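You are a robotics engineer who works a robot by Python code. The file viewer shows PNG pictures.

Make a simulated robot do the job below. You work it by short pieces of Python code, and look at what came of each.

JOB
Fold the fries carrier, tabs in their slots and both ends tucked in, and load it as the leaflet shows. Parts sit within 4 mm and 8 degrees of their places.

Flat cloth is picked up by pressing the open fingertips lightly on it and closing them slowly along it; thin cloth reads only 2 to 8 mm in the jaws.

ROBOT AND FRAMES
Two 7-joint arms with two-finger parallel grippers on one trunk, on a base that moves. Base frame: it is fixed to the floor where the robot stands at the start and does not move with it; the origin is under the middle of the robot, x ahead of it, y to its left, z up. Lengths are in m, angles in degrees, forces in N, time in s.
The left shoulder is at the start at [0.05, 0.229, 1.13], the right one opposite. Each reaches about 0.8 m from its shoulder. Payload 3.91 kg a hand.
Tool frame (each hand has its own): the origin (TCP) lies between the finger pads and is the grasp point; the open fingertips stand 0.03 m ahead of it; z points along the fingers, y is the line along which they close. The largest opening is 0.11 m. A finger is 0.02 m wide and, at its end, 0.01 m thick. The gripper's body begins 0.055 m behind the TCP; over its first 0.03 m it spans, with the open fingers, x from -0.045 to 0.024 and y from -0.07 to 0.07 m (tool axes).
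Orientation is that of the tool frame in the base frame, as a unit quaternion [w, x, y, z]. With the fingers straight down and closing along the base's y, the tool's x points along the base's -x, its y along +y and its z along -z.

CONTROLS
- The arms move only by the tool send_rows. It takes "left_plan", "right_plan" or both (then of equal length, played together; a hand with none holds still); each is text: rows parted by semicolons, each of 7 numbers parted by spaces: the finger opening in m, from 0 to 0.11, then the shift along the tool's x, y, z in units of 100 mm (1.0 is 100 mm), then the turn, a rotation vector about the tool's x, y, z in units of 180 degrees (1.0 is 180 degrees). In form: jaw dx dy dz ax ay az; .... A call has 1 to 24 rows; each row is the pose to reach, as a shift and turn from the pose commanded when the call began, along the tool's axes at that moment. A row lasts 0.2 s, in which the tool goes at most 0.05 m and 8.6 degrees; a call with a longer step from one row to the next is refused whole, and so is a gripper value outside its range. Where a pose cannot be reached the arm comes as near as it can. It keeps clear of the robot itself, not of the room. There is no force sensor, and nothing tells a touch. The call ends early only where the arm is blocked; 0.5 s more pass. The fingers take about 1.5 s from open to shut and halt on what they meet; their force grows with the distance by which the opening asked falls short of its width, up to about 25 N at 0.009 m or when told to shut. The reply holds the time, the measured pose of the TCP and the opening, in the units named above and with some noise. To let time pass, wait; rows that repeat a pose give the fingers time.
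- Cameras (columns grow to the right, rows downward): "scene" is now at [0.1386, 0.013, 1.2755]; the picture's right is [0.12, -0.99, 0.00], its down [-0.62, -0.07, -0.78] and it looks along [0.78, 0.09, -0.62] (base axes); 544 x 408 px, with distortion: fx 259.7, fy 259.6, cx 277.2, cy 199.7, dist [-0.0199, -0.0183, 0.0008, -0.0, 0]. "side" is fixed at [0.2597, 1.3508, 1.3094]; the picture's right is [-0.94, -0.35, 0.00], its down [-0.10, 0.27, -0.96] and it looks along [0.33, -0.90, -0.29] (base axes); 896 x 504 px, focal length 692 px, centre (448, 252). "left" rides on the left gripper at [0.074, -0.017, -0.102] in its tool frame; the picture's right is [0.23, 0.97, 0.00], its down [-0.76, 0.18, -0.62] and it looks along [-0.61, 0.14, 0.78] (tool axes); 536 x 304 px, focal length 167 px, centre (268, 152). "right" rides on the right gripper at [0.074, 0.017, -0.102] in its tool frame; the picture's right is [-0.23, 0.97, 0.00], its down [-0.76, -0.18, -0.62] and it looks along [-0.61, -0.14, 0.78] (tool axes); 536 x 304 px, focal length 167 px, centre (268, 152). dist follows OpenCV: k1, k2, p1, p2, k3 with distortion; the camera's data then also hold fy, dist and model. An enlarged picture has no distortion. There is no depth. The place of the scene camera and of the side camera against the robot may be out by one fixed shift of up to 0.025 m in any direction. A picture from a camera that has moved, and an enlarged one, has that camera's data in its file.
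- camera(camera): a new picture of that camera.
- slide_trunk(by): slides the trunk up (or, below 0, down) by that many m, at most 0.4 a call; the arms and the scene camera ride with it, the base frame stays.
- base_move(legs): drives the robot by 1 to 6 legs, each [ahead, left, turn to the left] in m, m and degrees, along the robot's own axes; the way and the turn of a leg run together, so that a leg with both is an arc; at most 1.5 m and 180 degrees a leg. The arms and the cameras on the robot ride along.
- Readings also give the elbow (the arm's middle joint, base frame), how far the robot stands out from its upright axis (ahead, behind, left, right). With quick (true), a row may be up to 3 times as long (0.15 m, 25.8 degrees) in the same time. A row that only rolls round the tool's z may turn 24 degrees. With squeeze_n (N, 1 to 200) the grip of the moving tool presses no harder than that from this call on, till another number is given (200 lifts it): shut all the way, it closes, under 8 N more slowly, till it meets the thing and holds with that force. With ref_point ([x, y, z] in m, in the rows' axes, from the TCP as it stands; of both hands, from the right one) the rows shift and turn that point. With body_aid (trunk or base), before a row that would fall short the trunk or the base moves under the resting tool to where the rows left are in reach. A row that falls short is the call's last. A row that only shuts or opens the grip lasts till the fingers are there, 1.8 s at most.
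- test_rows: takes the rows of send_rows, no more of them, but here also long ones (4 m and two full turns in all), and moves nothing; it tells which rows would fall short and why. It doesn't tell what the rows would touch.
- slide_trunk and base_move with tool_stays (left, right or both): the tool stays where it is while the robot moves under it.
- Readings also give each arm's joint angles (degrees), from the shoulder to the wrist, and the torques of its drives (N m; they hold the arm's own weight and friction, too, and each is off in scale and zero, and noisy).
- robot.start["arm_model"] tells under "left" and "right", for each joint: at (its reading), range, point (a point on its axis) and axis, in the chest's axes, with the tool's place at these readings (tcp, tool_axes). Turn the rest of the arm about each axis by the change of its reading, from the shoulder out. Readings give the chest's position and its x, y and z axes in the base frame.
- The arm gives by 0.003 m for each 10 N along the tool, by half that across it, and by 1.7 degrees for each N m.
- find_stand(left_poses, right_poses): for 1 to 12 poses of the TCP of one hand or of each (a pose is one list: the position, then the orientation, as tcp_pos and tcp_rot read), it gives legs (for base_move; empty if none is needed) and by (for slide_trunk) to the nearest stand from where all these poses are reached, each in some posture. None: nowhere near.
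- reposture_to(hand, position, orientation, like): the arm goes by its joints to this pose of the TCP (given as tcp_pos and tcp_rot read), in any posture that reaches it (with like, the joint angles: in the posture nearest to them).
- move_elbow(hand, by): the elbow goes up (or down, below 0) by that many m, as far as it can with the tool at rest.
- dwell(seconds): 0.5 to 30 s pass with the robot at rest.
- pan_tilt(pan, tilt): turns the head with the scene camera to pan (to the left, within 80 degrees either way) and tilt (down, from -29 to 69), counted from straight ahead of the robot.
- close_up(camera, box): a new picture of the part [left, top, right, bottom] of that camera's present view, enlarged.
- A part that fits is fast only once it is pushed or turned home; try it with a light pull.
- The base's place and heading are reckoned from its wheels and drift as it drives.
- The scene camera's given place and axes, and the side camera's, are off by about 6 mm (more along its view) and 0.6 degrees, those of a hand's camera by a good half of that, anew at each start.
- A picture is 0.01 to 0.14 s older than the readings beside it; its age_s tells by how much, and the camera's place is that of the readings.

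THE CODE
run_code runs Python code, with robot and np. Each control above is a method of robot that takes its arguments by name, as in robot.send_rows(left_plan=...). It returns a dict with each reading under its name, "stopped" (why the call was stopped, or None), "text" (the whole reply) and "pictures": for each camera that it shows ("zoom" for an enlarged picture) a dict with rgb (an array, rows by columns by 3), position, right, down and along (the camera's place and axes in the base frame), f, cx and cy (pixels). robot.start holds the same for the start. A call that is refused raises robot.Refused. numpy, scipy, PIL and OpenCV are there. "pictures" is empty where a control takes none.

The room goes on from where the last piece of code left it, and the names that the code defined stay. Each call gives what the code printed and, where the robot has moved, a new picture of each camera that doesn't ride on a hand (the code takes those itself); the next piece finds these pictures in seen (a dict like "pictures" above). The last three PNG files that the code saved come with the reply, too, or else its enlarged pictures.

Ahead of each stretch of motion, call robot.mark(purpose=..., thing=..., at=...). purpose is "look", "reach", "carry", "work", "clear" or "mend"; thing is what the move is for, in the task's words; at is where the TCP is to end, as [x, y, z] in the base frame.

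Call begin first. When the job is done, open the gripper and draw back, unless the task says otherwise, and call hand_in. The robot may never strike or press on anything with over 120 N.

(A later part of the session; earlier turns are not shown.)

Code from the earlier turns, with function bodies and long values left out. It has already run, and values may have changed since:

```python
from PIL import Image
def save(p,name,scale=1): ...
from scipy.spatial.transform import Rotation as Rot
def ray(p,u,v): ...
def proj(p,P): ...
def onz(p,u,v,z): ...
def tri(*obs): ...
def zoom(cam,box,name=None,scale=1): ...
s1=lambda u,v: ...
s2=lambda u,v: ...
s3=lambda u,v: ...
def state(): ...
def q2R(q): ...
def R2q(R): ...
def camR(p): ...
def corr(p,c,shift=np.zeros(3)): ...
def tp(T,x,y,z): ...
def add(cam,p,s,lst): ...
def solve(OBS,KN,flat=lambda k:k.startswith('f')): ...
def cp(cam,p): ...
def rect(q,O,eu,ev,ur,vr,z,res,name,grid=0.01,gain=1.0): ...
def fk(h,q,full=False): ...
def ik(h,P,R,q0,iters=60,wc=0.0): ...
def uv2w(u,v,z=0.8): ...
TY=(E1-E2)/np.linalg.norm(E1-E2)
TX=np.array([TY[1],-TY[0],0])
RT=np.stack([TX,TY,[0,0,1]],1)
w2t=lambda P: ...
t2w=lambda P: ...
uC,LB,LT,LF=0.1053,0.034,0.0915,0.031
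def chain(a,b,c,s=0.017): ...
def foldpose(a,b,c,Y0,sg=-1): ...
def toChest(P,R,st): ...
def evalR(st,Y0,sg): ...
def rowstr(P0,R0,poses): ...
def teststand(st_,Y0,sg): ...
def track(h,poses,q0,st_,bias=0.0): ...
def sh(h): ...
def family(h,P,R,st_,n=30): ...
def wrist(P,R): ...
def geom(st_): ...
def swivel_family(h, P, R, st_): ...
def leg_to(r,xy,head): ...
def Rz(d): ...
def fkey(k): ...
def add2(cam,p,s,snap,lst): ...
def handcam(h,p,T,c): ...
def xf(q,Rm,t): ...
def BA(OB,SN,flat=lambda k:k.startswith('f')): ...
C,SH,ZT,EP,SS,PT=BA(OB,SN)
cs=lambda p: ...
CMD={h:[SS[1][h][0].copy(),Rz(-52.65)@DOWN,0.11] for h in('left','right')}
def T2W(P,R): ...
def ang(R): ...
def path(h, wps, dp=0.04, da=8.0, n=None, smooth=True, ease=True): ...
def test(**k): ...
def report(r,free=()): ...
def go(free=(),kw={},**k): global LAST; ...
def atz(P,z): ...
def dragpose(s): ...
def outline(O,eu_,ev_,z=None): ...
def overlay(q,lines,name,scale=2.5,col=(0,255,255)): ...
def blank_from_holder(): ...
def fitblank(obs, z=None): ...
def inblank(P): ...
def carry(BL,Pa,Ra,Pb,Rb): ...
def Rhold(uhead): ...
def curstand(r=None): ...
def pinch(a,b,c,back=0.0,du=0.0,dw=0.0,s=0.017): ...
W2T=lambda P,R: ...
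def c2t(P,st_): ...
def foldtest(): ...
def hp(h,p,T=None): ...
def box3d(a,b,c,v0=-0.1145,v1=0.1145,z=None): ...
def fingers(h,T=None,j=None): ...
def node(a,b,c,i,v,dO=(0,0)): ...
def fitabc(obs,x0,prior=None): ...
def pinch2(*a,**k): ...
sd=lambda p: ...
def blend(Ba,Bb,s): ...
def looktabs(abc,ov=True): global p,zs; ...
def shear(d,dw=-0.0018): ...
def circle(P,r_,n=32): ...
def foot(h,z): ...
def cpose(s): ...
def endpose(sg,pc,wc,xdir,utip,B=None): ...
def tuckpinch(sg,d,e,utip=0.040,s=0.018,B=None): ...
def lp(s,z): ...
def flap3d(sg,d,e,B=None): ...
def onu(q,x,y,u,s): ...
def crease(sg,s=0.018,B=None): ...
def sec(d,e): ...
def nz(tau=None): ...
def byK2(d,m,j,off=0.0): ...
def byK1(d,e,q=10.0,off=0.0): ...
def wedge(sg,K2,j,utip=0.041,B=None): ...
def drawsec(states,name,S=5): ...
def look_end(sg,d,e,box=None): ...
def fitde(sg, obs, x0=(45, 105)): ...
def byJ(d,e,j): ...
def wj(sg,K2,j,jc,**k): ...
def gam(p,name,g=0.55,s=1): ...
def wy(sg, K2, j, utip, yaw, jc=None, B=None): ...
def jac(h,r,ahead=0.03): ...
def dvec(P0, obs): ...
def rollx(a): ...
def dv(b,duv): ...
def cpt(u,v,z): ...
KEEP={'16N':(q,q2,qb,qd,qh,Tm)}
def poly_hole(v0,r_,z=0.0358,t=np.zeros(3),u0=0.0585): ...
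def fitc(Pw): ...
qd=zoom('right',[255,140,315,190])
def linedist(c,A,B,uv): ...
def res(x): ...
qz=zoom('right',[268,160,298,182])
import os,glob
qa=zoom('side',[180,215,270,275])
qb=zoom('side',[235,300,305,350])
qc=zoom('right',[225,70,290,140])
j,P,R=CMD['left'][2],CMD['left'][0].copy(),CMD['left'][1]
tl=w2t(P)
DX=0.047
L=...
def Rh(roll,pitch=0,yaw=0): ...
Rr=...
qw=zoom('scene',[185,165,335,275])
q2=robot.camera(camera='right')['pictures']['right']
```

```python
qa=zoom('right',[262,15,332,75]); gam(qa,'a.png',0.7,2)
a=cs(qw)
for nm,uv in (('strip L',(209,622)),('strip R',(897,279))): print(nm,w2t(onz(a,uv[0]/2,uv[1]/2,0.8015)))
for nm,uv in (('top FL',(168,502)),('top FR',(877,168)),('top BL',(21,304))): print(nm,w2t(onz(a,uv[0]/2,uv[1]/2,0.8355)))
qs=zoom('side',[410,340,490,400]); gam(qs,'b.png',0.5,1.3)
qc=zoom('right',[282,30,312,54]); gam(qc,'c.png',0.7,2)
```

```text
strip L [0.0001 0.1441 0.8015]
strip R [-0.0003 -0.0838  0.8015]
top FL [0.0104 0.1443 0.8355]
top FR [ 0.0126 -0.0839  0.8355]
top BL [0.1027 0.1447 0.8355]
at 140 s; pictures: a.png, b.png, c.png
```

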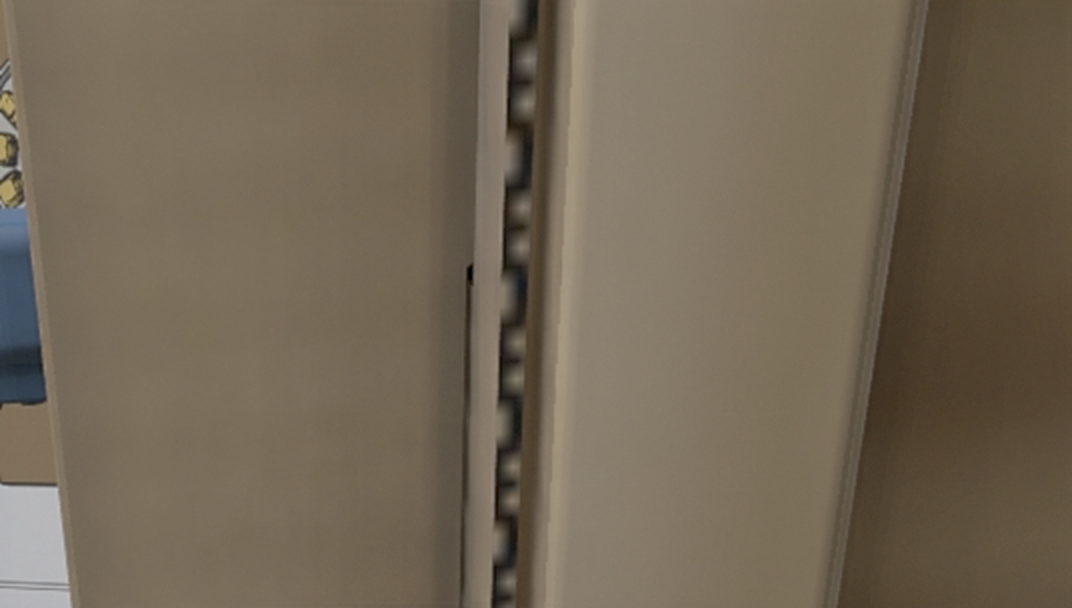

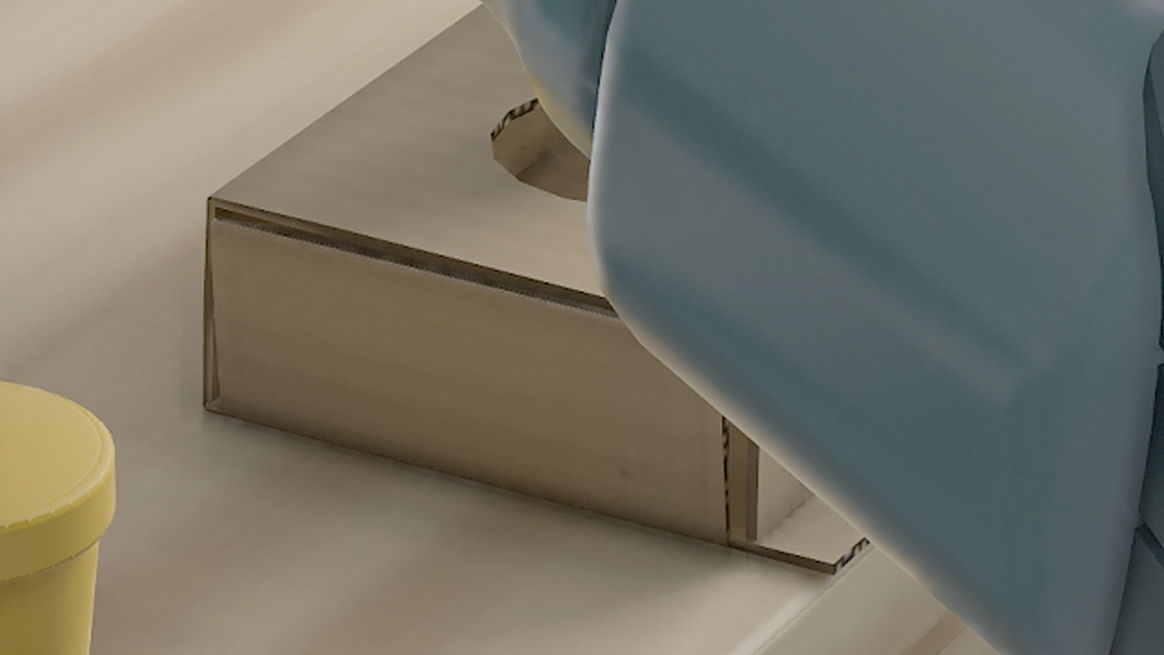

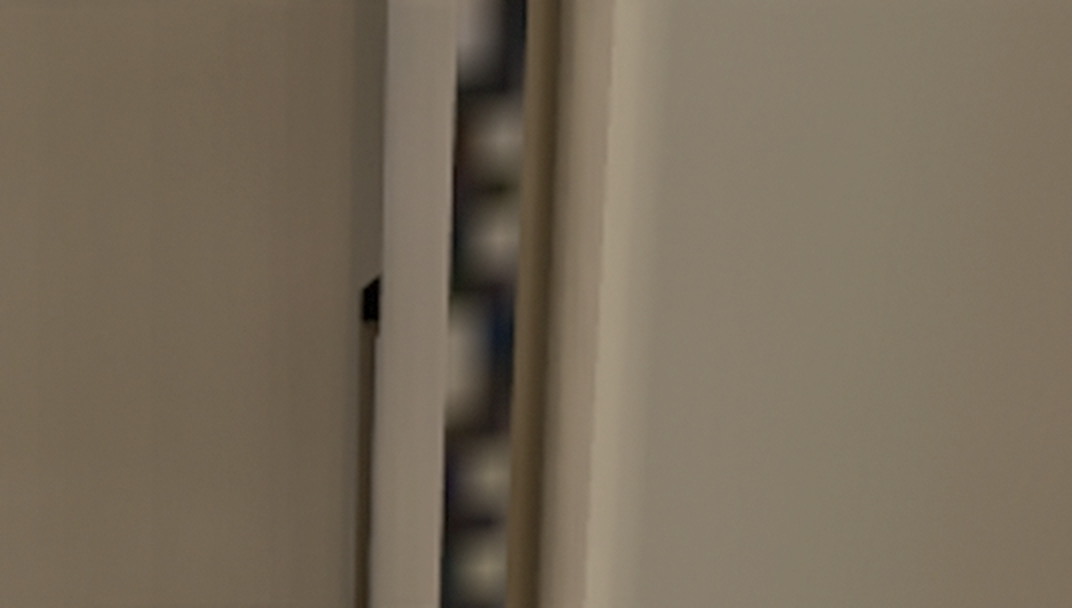

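```python
KEEP['foot0']=(qa,qc,qs)
Rp=Rh(10,3,0)
rows=[(0.0,t2w([x_,0.030,z_]),Rp) for x_,z_ in ((-0.029,0.822),(-0.0238,0.8185),(-0.0238,0.815),(-0.0238,0.8115),(-0.0238,0.808),(-0.0238,0.8055))]
j,P,R=CMD['left'][2],CMD['left'][0].copy(),CMD['left'][1]
robot.mark(purpose='mend',thing='front strip of the fries carrier',at=[float(x) for x in t2w([-0.0238,0.03,0.814])])
r=go(right=rows,left=[(j,atz(P,0.8315),R)])
print(jac('right',r).round(3))
def footlook():
    q2=robot.camera(camera='right')['pictures']['right']; gam(q2,'c.png',0.6,2)
    qa=zoom('right',[240,25,310,85]); gam(qa,'a.png',0.7,2)
    qs=zoom('side',[410,340,490,400]); gam(qs,'b.png',0.5,1.3)
    return qa,qs
qa,qs=footlook()
```

```text
left at [0.0589 0.0305 0.8352] err mm [0.4 0.5 3.7] deg [0.11 0.01 0.03] open 0.0932 q [106.5, 23.9, -114.0, 78.2, 108.9, -77.0, 92.2] tq [15.95, -0.14, 5.58, -0.54, 0.33, 0.01, 0.07]
right at [-0.0238  0.0303  0.8127] err mm [-0.   0.3  7.2] deg [ 0.17 -1.05 -0.07] open 0.0001 q [79.7, 21.9, -116.3, 108.9, 143.0, 53.7, -160.6] tq [6.97, 0.27, 0.91, 1.2, 0.78, -0.73, -0.13]
t 141.5 chest [0.1635, 0.6622, 1.0112] stopped None ["left joints allow a turn about the tool's z of: [260.0, -80.0]", "right joints allow a turn about the tool's z of: [360.0, -40.0]"]
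[[ 0.146 -0.137  0.449]
 [-0.097 -0.565 -0.058]
 [ 0.168 -0.009  0.462]
 [-0.178  0.418  0.07 ]
 [-0.006 -0.087 -0.155]
 [ 0.004 -0.192  0.107]
 [ 0.    -0.     0.   ]]
at 142 s; pictures: scene, side, c.png, a.png, b.png
```

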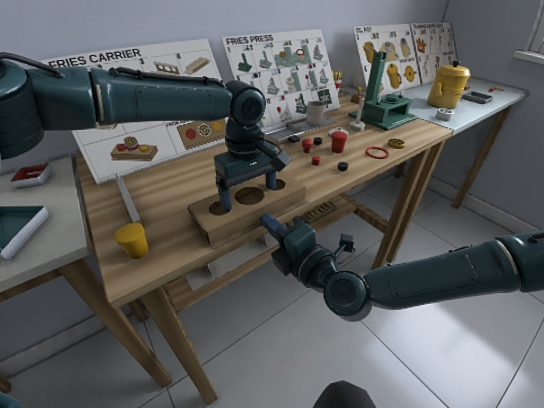

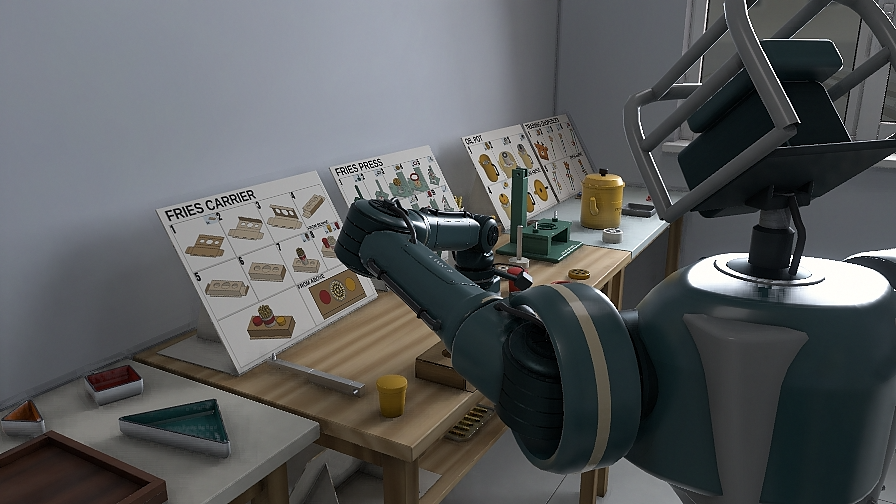

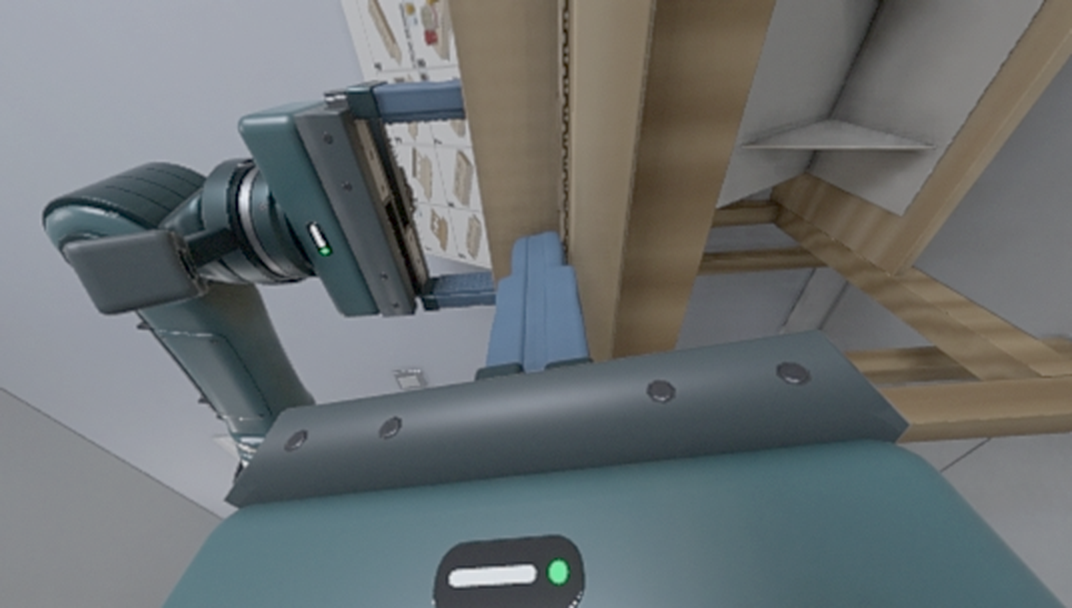

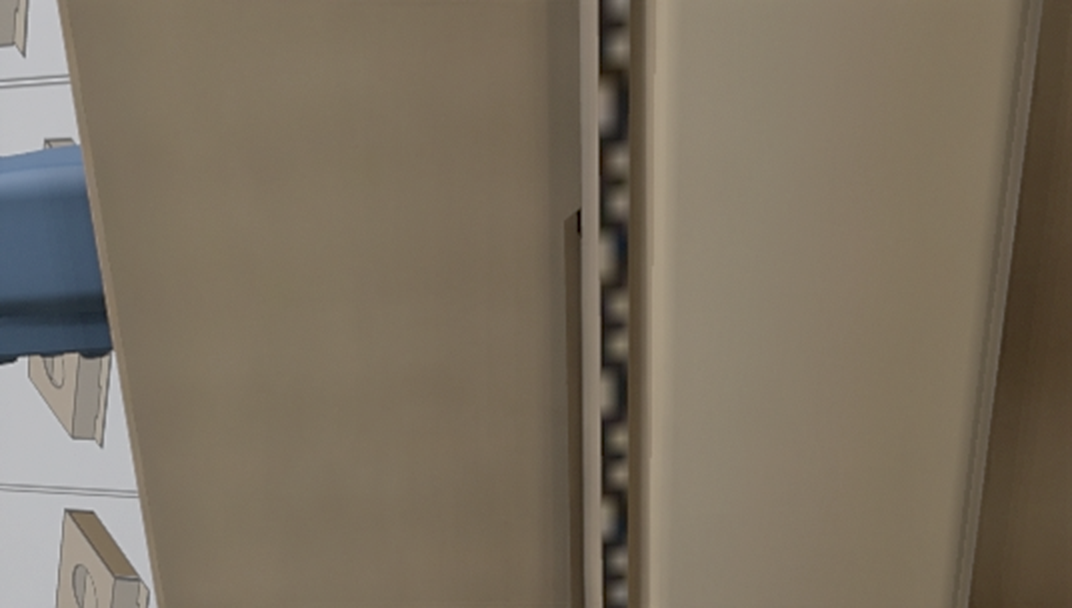

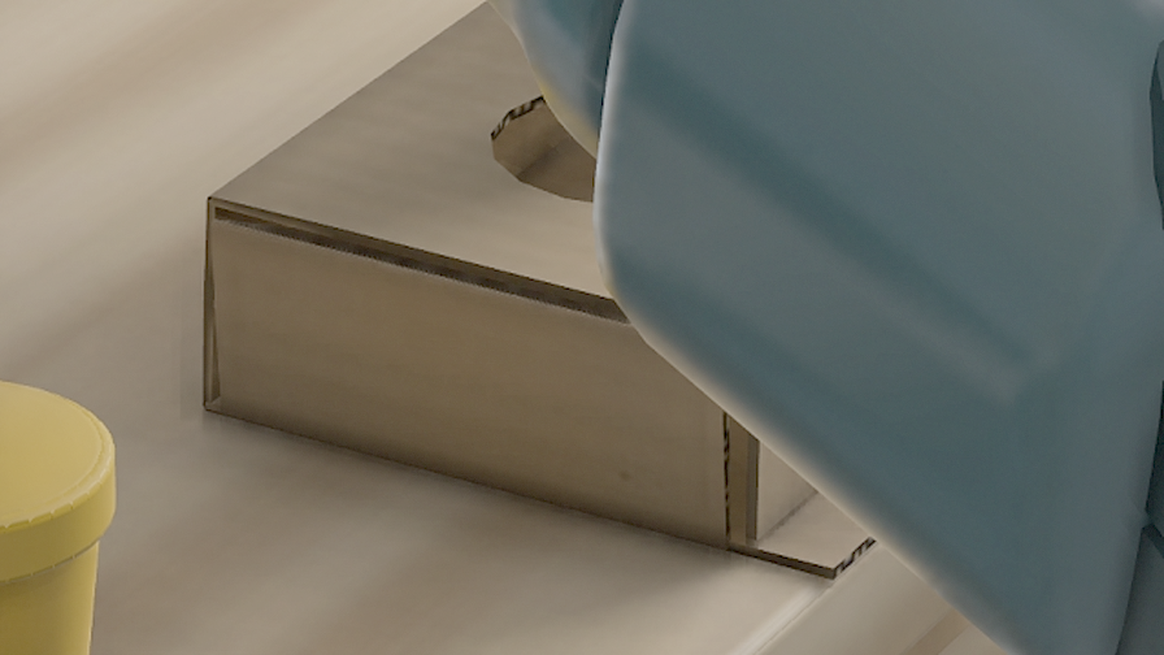

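```python
qc=zoom('right',[266,36,296,60]); gam(qc,'a.png',0.7,2)
qd=zoom('side',[455,374,485,396]); gam(qd,'b.png',0.5,1.3)
qe=zoom('left',[335,135,395,183]); gam(qe,'c.png',0.5,2)
```

```text
at 142 s; pictures: a.png, b.png, c.png
```

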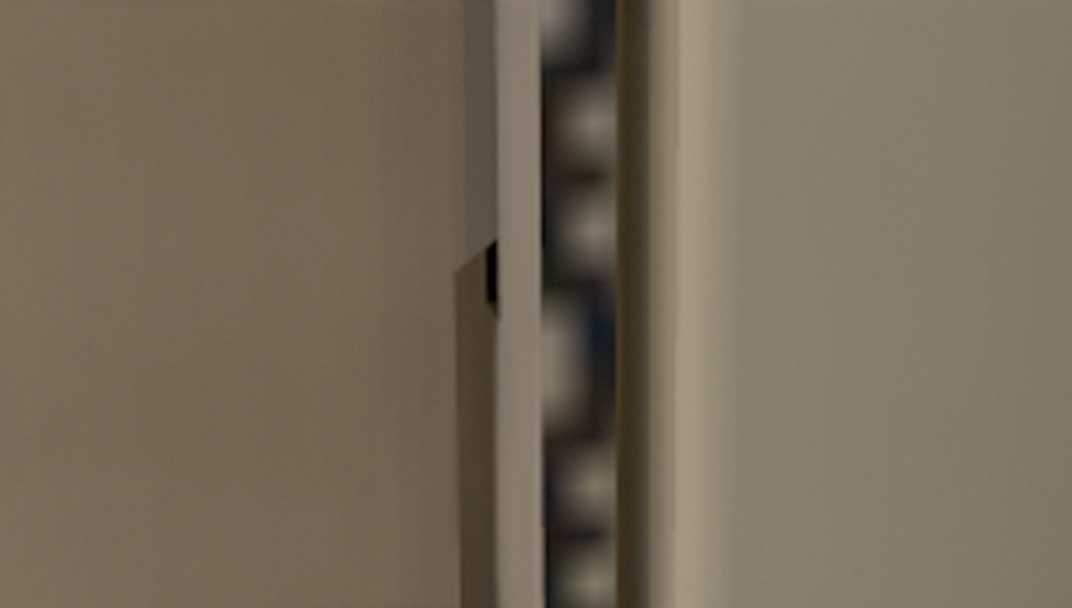

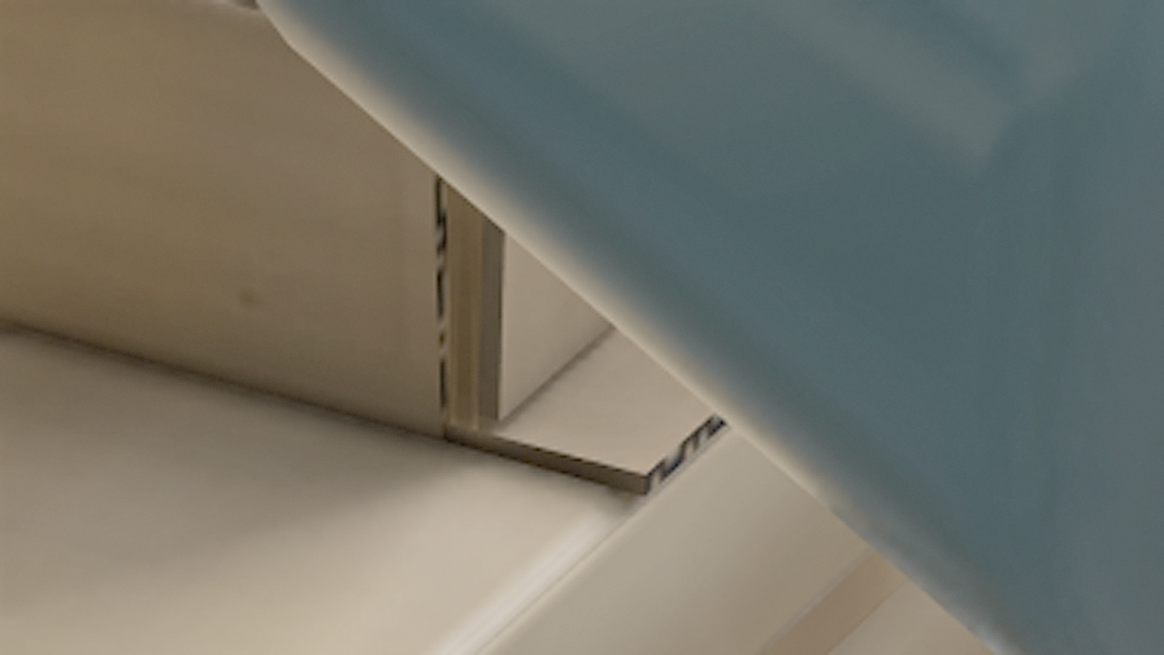

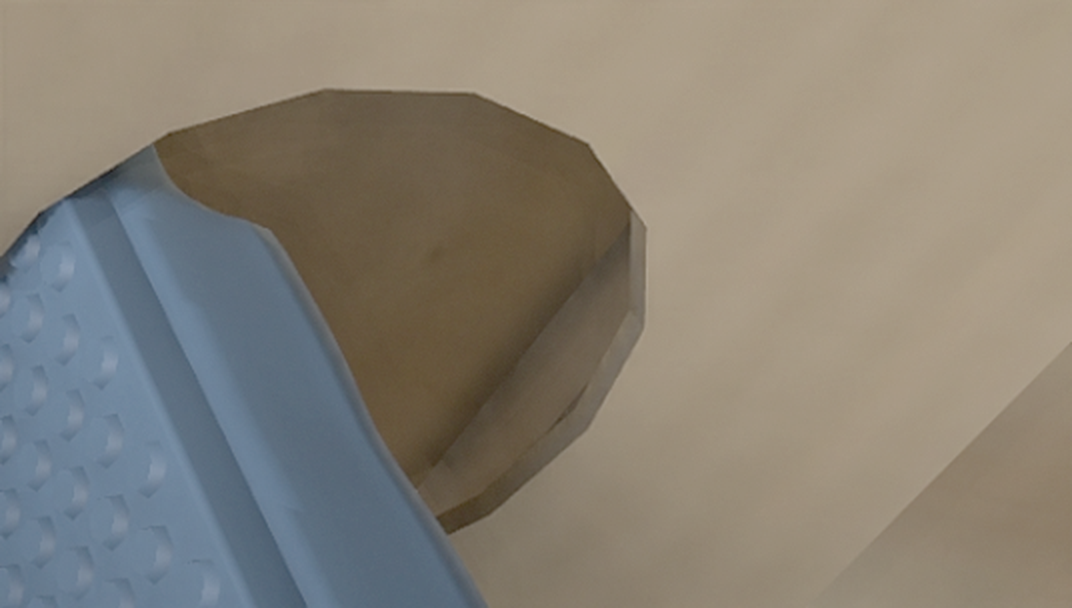

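```python
qd=zoom('side',[420,350,456,370]); gam(qd,'a.png',0.45,1.3)
qa=zoom('scene',[197,233,221,251]); gam(qa,'b.png',0.4,2)
qf=zoom('left',[385,100,465,175]); gam(qf,'c.png',0.5,2)
```

```text
at 142 s; pictures: a.png, b.png, c.png
```

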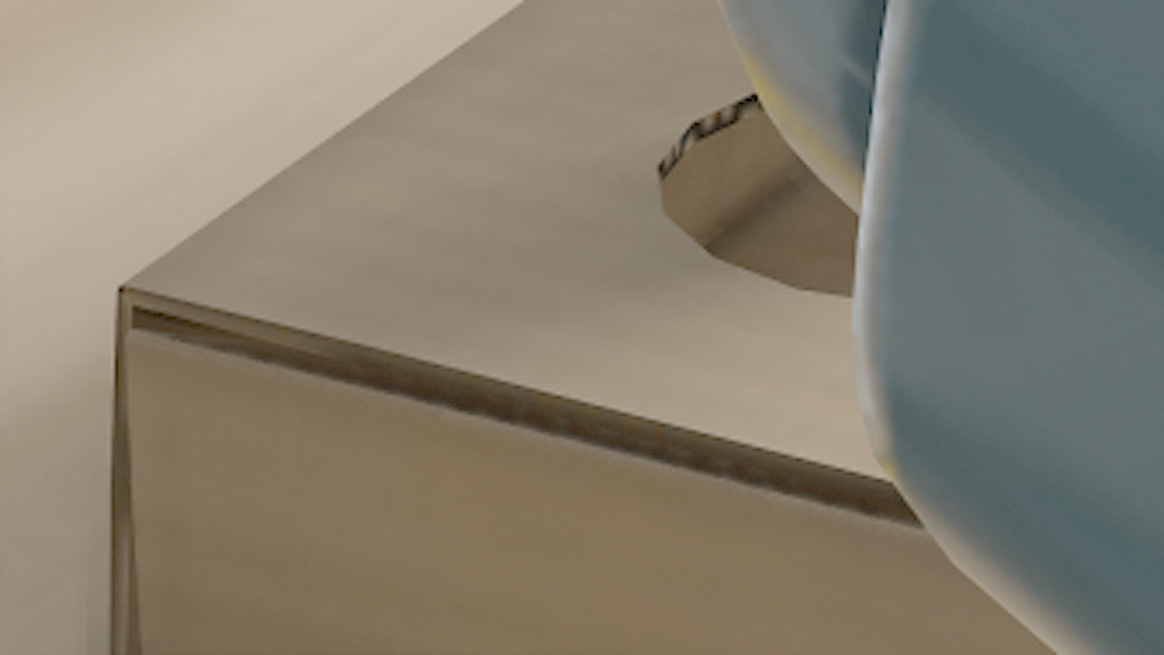

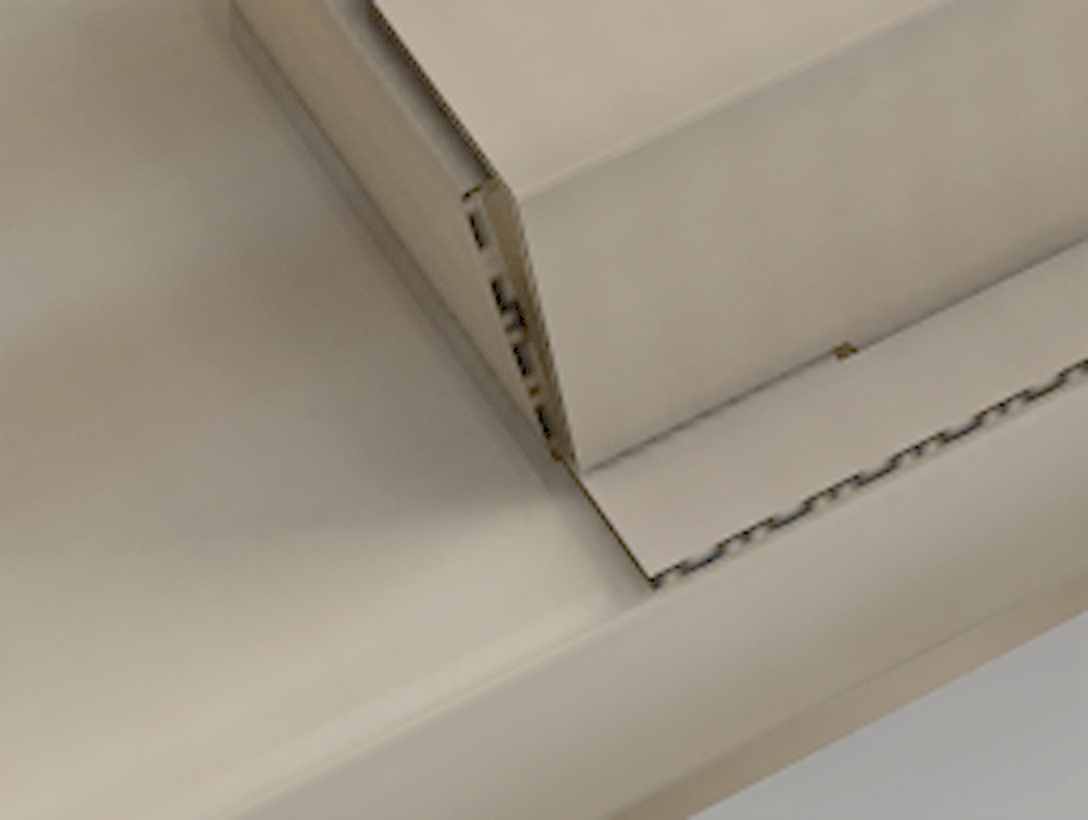

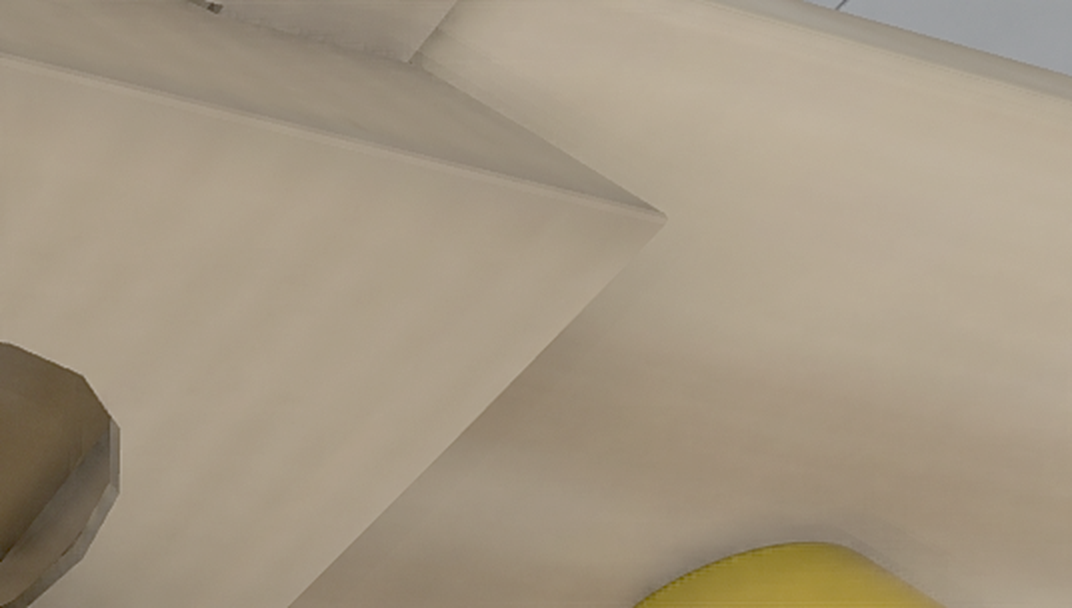

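```python
BL=(t2w([0.0,0.0302,ZT]),TX,TY)
a=cs(qa); c=sd(qd)
for e in (93,100,107,114,121):
    F=flap3d(1,87,e)[0]
    p=proj(a,F[[1,2]]); d_=(p[1]-p[0]); 
    s_=proj(c,F[[4,3,1]])*1.3; ed=s_[1]-s_[0]; cr=s_[2]-s_[0]
    print(e,'scene edge dir deg',np.degrees(np.arctan2(-d_[1],d_[0])).round(1),'side far edge',ed.round(0),'rise per 100px',((cr[1]/cr[0]-ed[1]/ed[0])*100).round(1))
A=np.asarray(qd['rgb']).astype(float); A=np.clip((A-A.min())/ (np.percentile(A,60)-A.min()),0,1)**0.7*255
Image.fromarray(A[200:340,80:420].astype('uint8')).resize((1360,560),Image.BICUBIC).save('a.png')
A=np.asarray(qa['rgb']).astype(float); A=np.clip(A/np.percentile(A,70),0,1)**0.6*255
Image.fromarray(A[60:140,205:285].astype('uint8')).resize((800,800),Image.BICUBIC).save('b.png')
```

```text
93 scene edge dir deg 41.3 side far edge [232. -71.] rise per 100px 56.4
100 scene edge dir deg 36.8 side far edge [231. -42.] rise per 100px 43.9
107 scene edge dir deg 32.1 side far edge [229. -12.] rise per 100px 30.9
114 scene edge dir deg 27.1 side far edge [224.  19.] rise per 100px 17.3
121 scene edge dir deg 21.5 side far edge [217.  49.] rise per 100px 2.9
at 142 s; pictures: a.png, b.png
```

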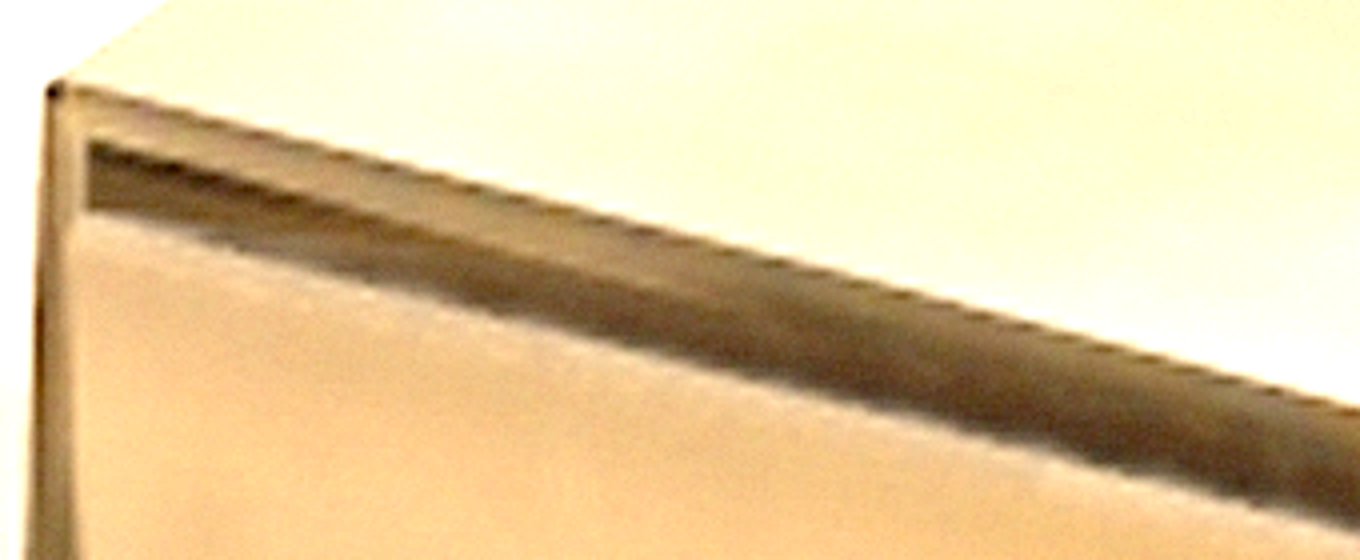

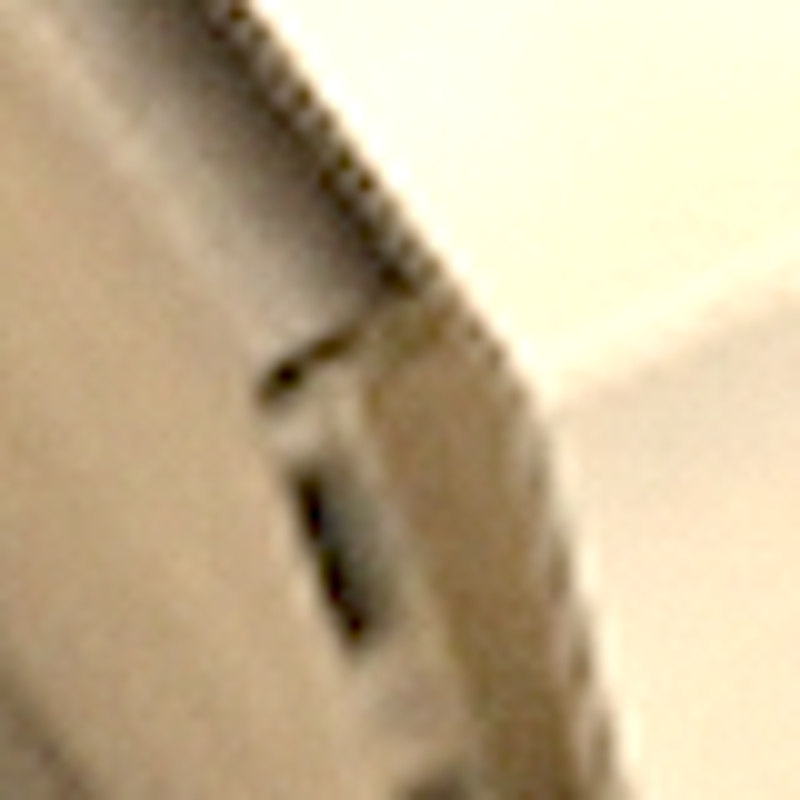

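```python
qs0=zoom('side',[455,374,485,396]); qg0=zoom('side',[420,350,456,370])
rows=[(0.0,t2w([-0.0238,0.030,z_]),Rh(10,p_,0)) for z_,p_ in ((0.8025,3.5),(0.8000,4))]
r=go(right=rows)
qc=zoom('right',[266,36,296,60]); gam(qc,'a.png',0.7,2)
qs1=zoom('side',[455,374,485,396]); qg1=zoom('side',[420,350,456,370])
def pair(p0,p1,crop,name,S=3):
    ims=[]
    for p_ in (p0,p1):
        A=np.asarray(p_['rgb']).astype(float)[crop[1]:crop[3],crop[0]:crop[2]]; A=np.clip(A/np.percentile(A,97),0,1)**0.6*255; ims.append(A)
    A=np.concatenate(ims,0).astype('uint8'); Image.fromarray(A).resize((A.shape[1]*S,A.shape[0]*S),Image.BICUBIC).save(name)
pair(qs0,qs1,(280,270,580,410),'b.png',4); pair(qg0,qg1,(80,200,480,350),'c.png',3)
```

```text
left at [0.0588 0.0306 0.8354] err mm [0.3 0.6 3.9] deg [ 0.12 -0.1   0.03] open 0.0932 q [106.5, 23.8, -114.1, 78.1, 108.8, -77.0, 92.2] tq [15.81, -0.34, 5.57, -0.54, 0.6, -0.15, 0.0]
right at [-0.0232  0.0315  0.8115] err mm [ 0.6  1.5 11.5] deg [-0.24 -2.02 -0.  ] open 0.0001 q [79.7, 21.8, -116.4, 108.7, 143.0, 53.6, -160.8] tq [3.11, 0.57, -3.47, -0.82, 2.47, -1.57, -0.21]
t 142.1 chest [0.1643, 0.6624, 1.0102] stopped None ["right joints allow a turn about the tool's z of: [360.0, -40.0]"]
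at 142 s; pictures: scene, side, a.png, b.png, c.png
```

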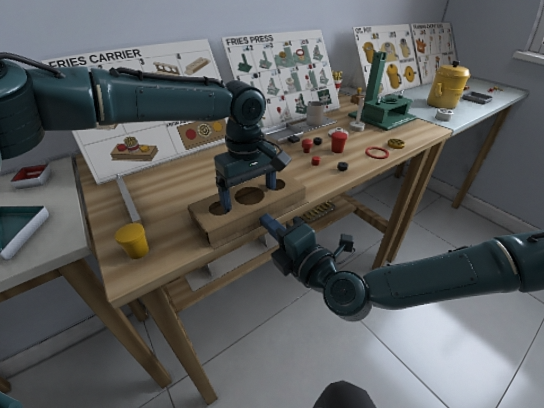

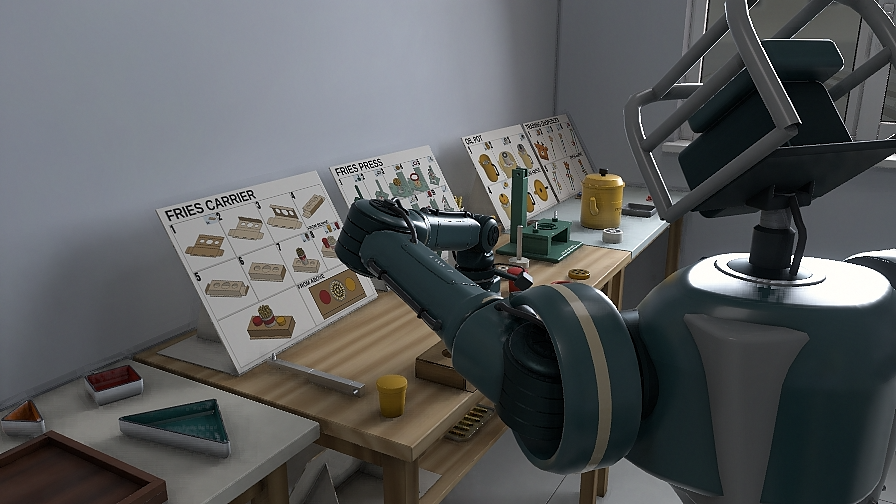

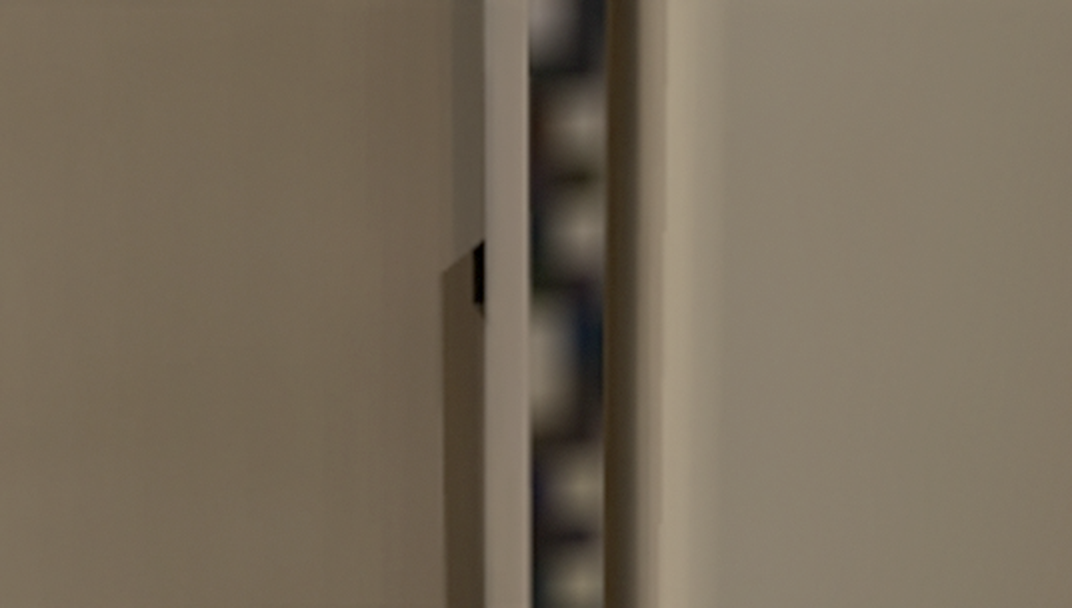

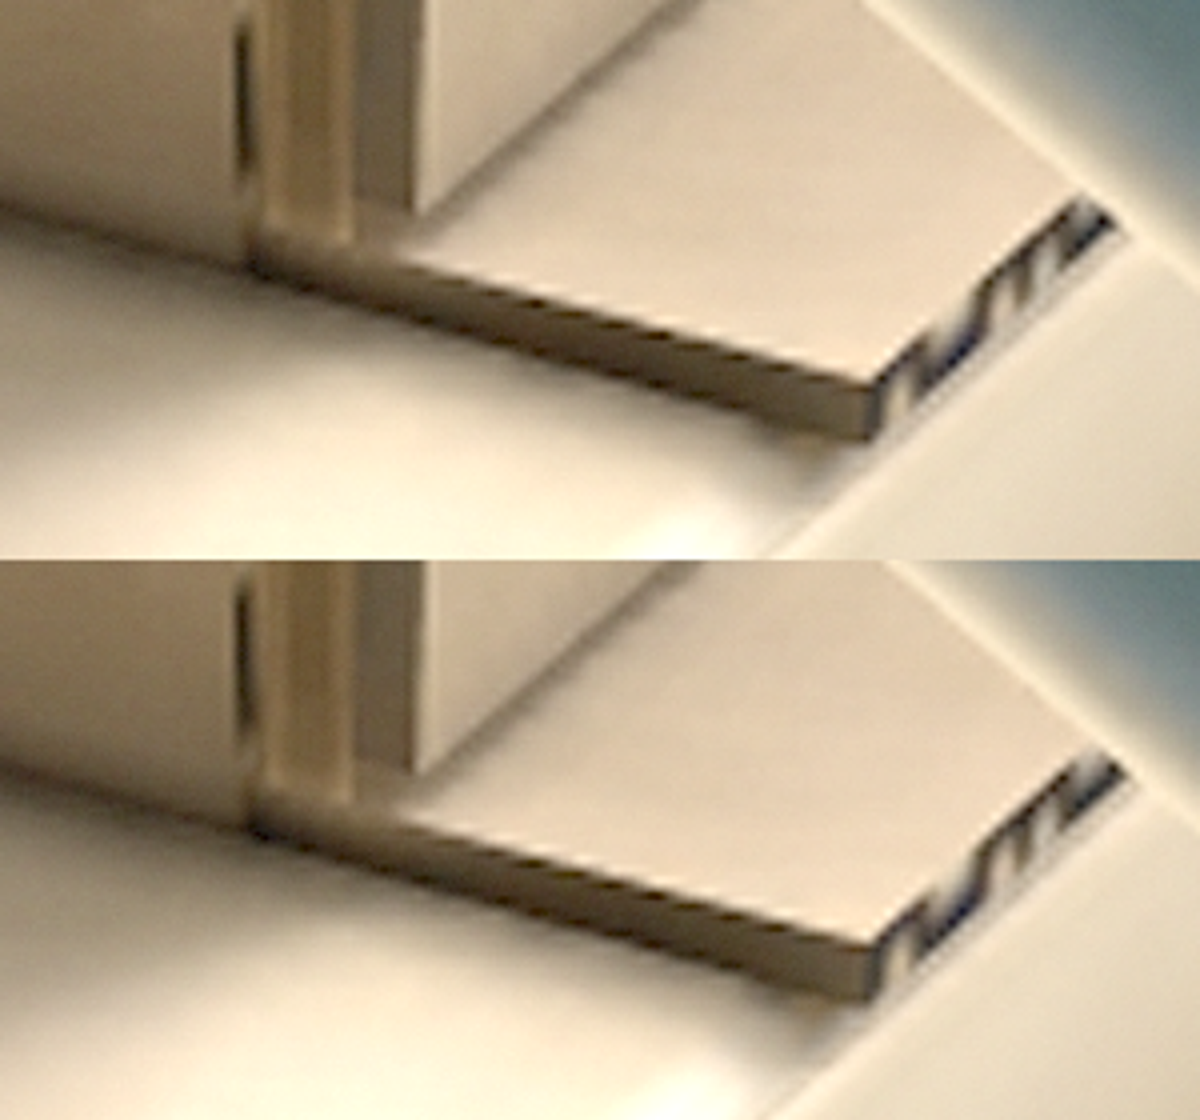

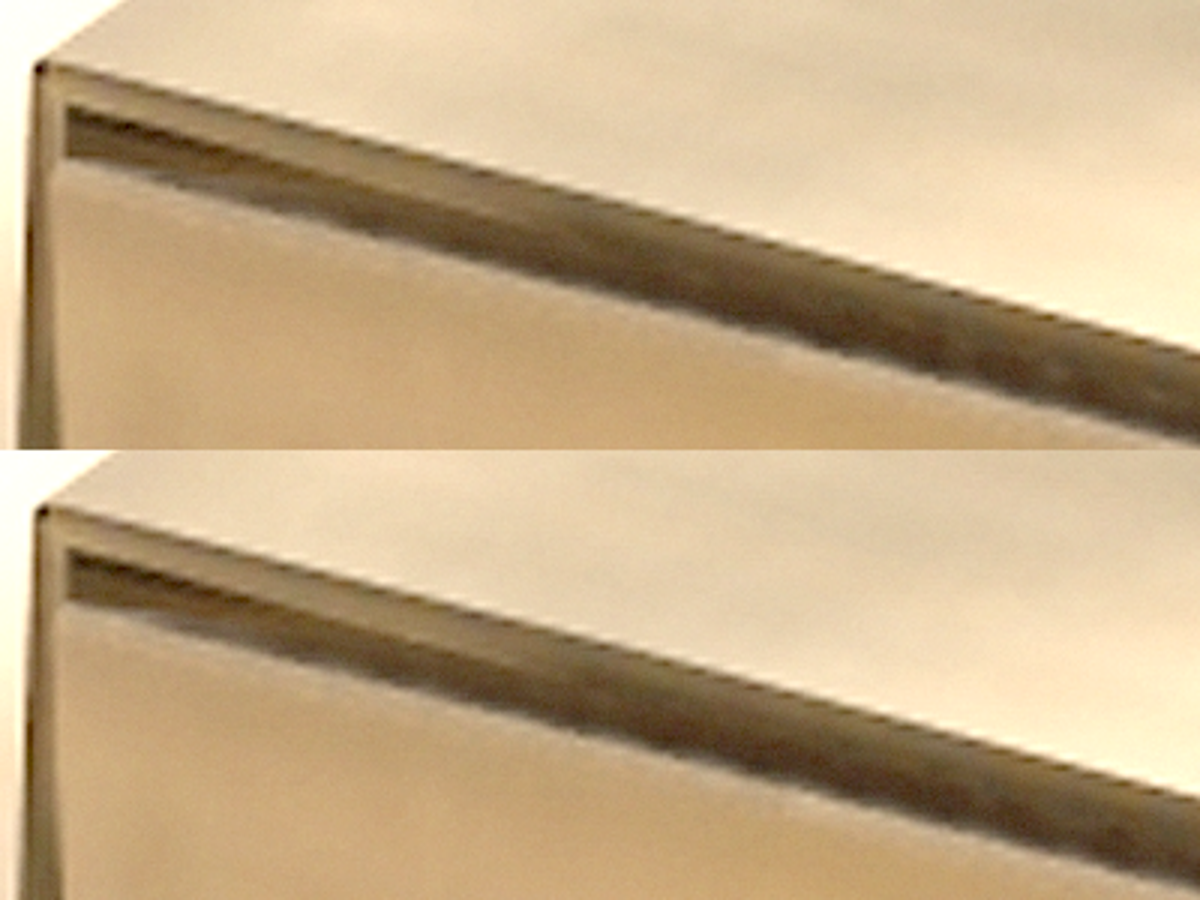

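```python
qh=zoom('scene',[266,175,290,193]); gam(qh,'a.png',0.35,2)
A=np.asarray(KEEP['16N'][4]['rgb']).astype(float)[90:250,220:420]; A=np.clip(A/np.percentile(A,60),0,1)**0.6*255
Image.fromarray(A.astype('uint8')).resize((1000,800),Image.BICUBIC).save('b.png')
a=cs(qh); L=[circle(t2w([0.0585,0.0302-0.067,0.8356]),0.0225)]
for e in (93.5,105,120): 
    F=flap3d(-1,86.5,e)[0]; L.append(F[2:4])
L.append(F[[0,5]]+[0,0,0.0008]+0.0008*BL[2])
overlay(a,L,'c.png',2)
```

```text
at 142 s; pictures: a.png, b.png, c.png
```

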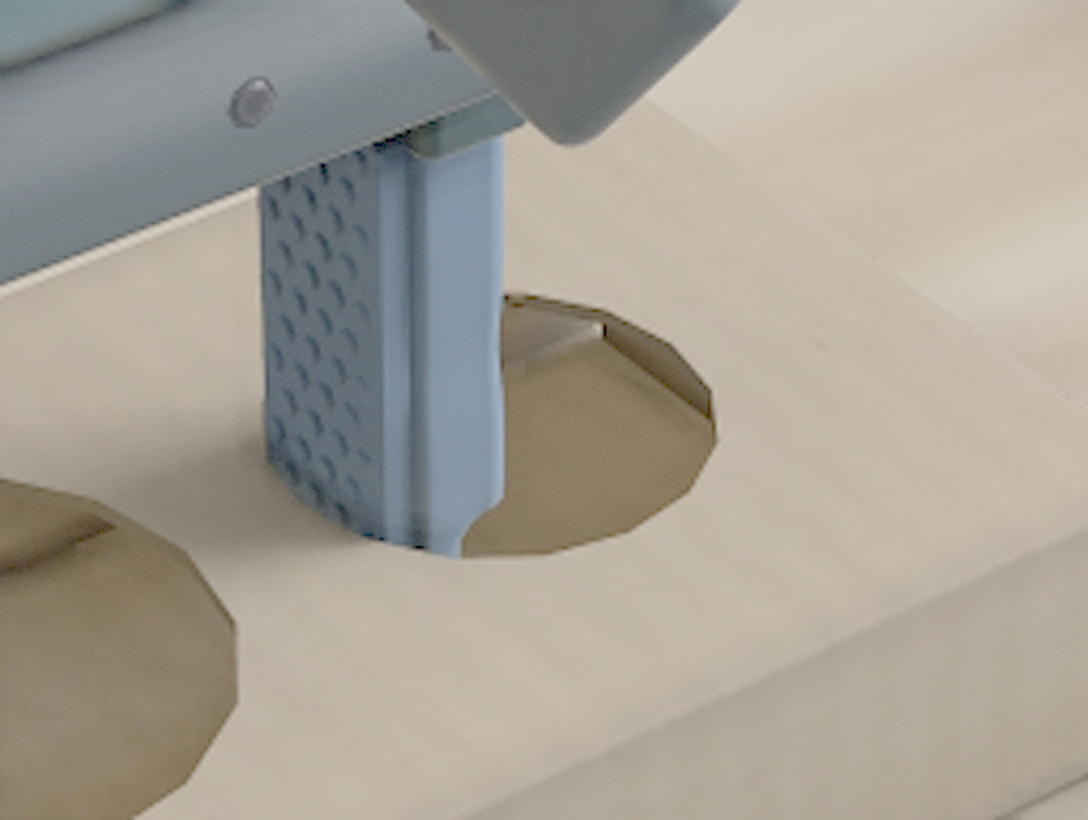

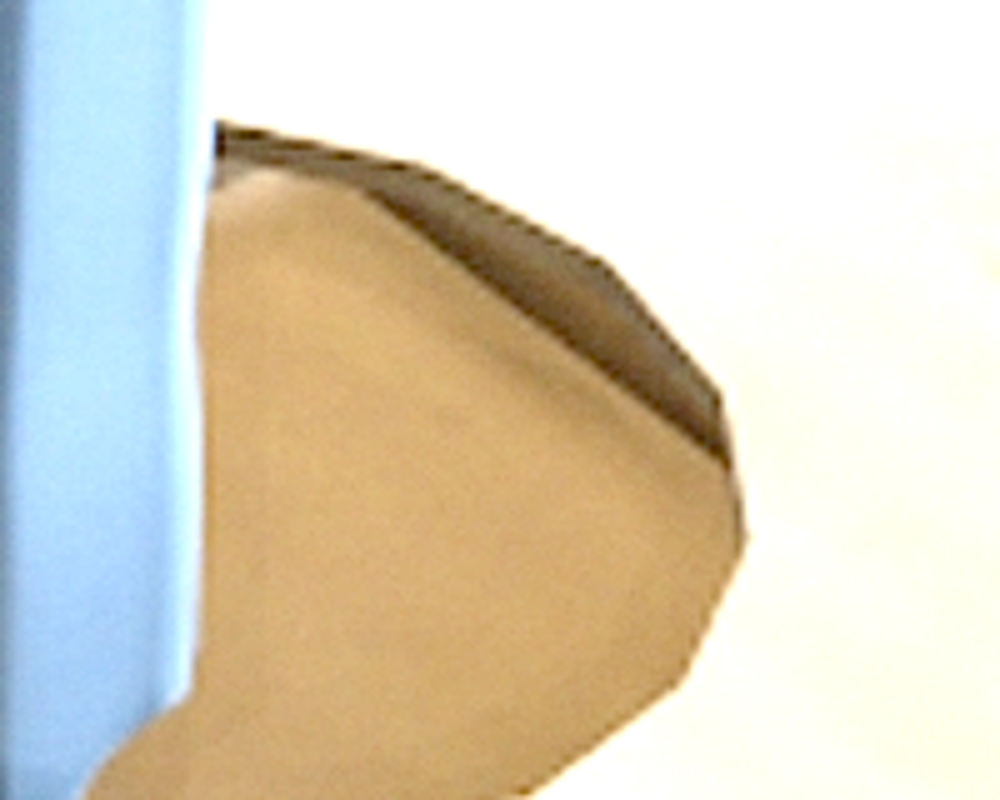

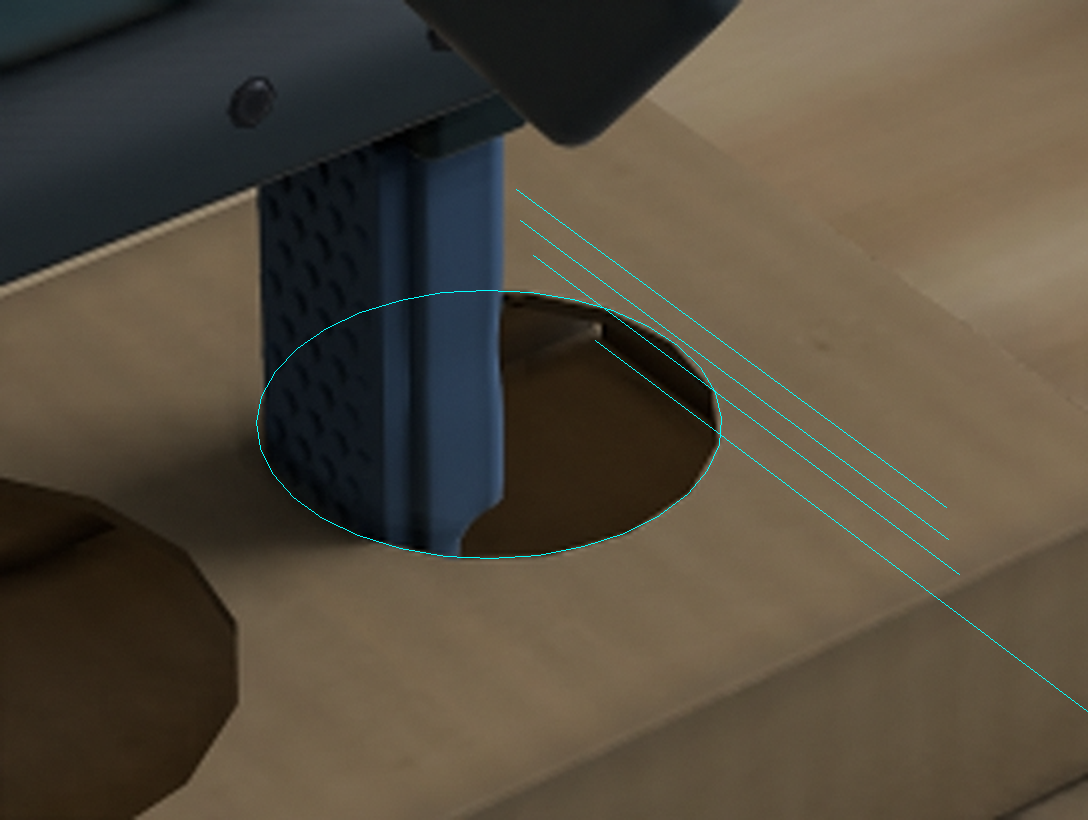

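```python
j,P,R=CMD['left'][2],CMD['left'][0].copy(),CMD['left'][1]
r=go(left=[(j,atz(P,0.8335),R),(j,atz(P,0.8352),R)],right=[(0.0,t2w([-0.0238,0.030,z_]),Rh(10,p_,0)) for z_,p_ in ((0.8025,3.5),(0.8055,3))])
qc=zoom('right',[266,36,296,60]); gam(qc,'a.png',0.7,2)
qs2=zoom('side',[455,374,485,396]); qg2=zoom('side',[420,350,456,370])
pair(qs1,qs2,(280,270,580,410),'b.png',4); pair(qg1,qg2,(80,200,480,350),'c.png',3)
```

```text
left at [0.0587 0.0306 0.8355] err mm [0.2 0.6 0.3] deg [ 0.01 -0.11  0.03] open 0.0932 q [106.7, 23.9, -114.1, 78.5, 108.6, -77.0, 92.5] tq [18.77, 0.59, 7.56, -0.2, 0.78, -0.39, 0.11]
right at [-0.0233  0.0314  0.8116] err mm [0.5 1.4 6.1] deg [ 0.25 -1.32  0.02] open 0.0001 q [79.5, 21.9, -116.2, 108.8, 142.3, 53.7, -160.3] tq [7.66, 1.11, 0.43, 0.52, 1.25, -0.92, -0.24]
t 142.7 chest [0.1651, 0.6606, 1.0102] stopped None ["left joints allow a turn about the tool's z of: [260.0, -80.0]", "right joints allow a turn about the tool's z of: [360.0, -40.0]"]
at 143 s; pictures: scene, side, a.png, b.png, c.png
```

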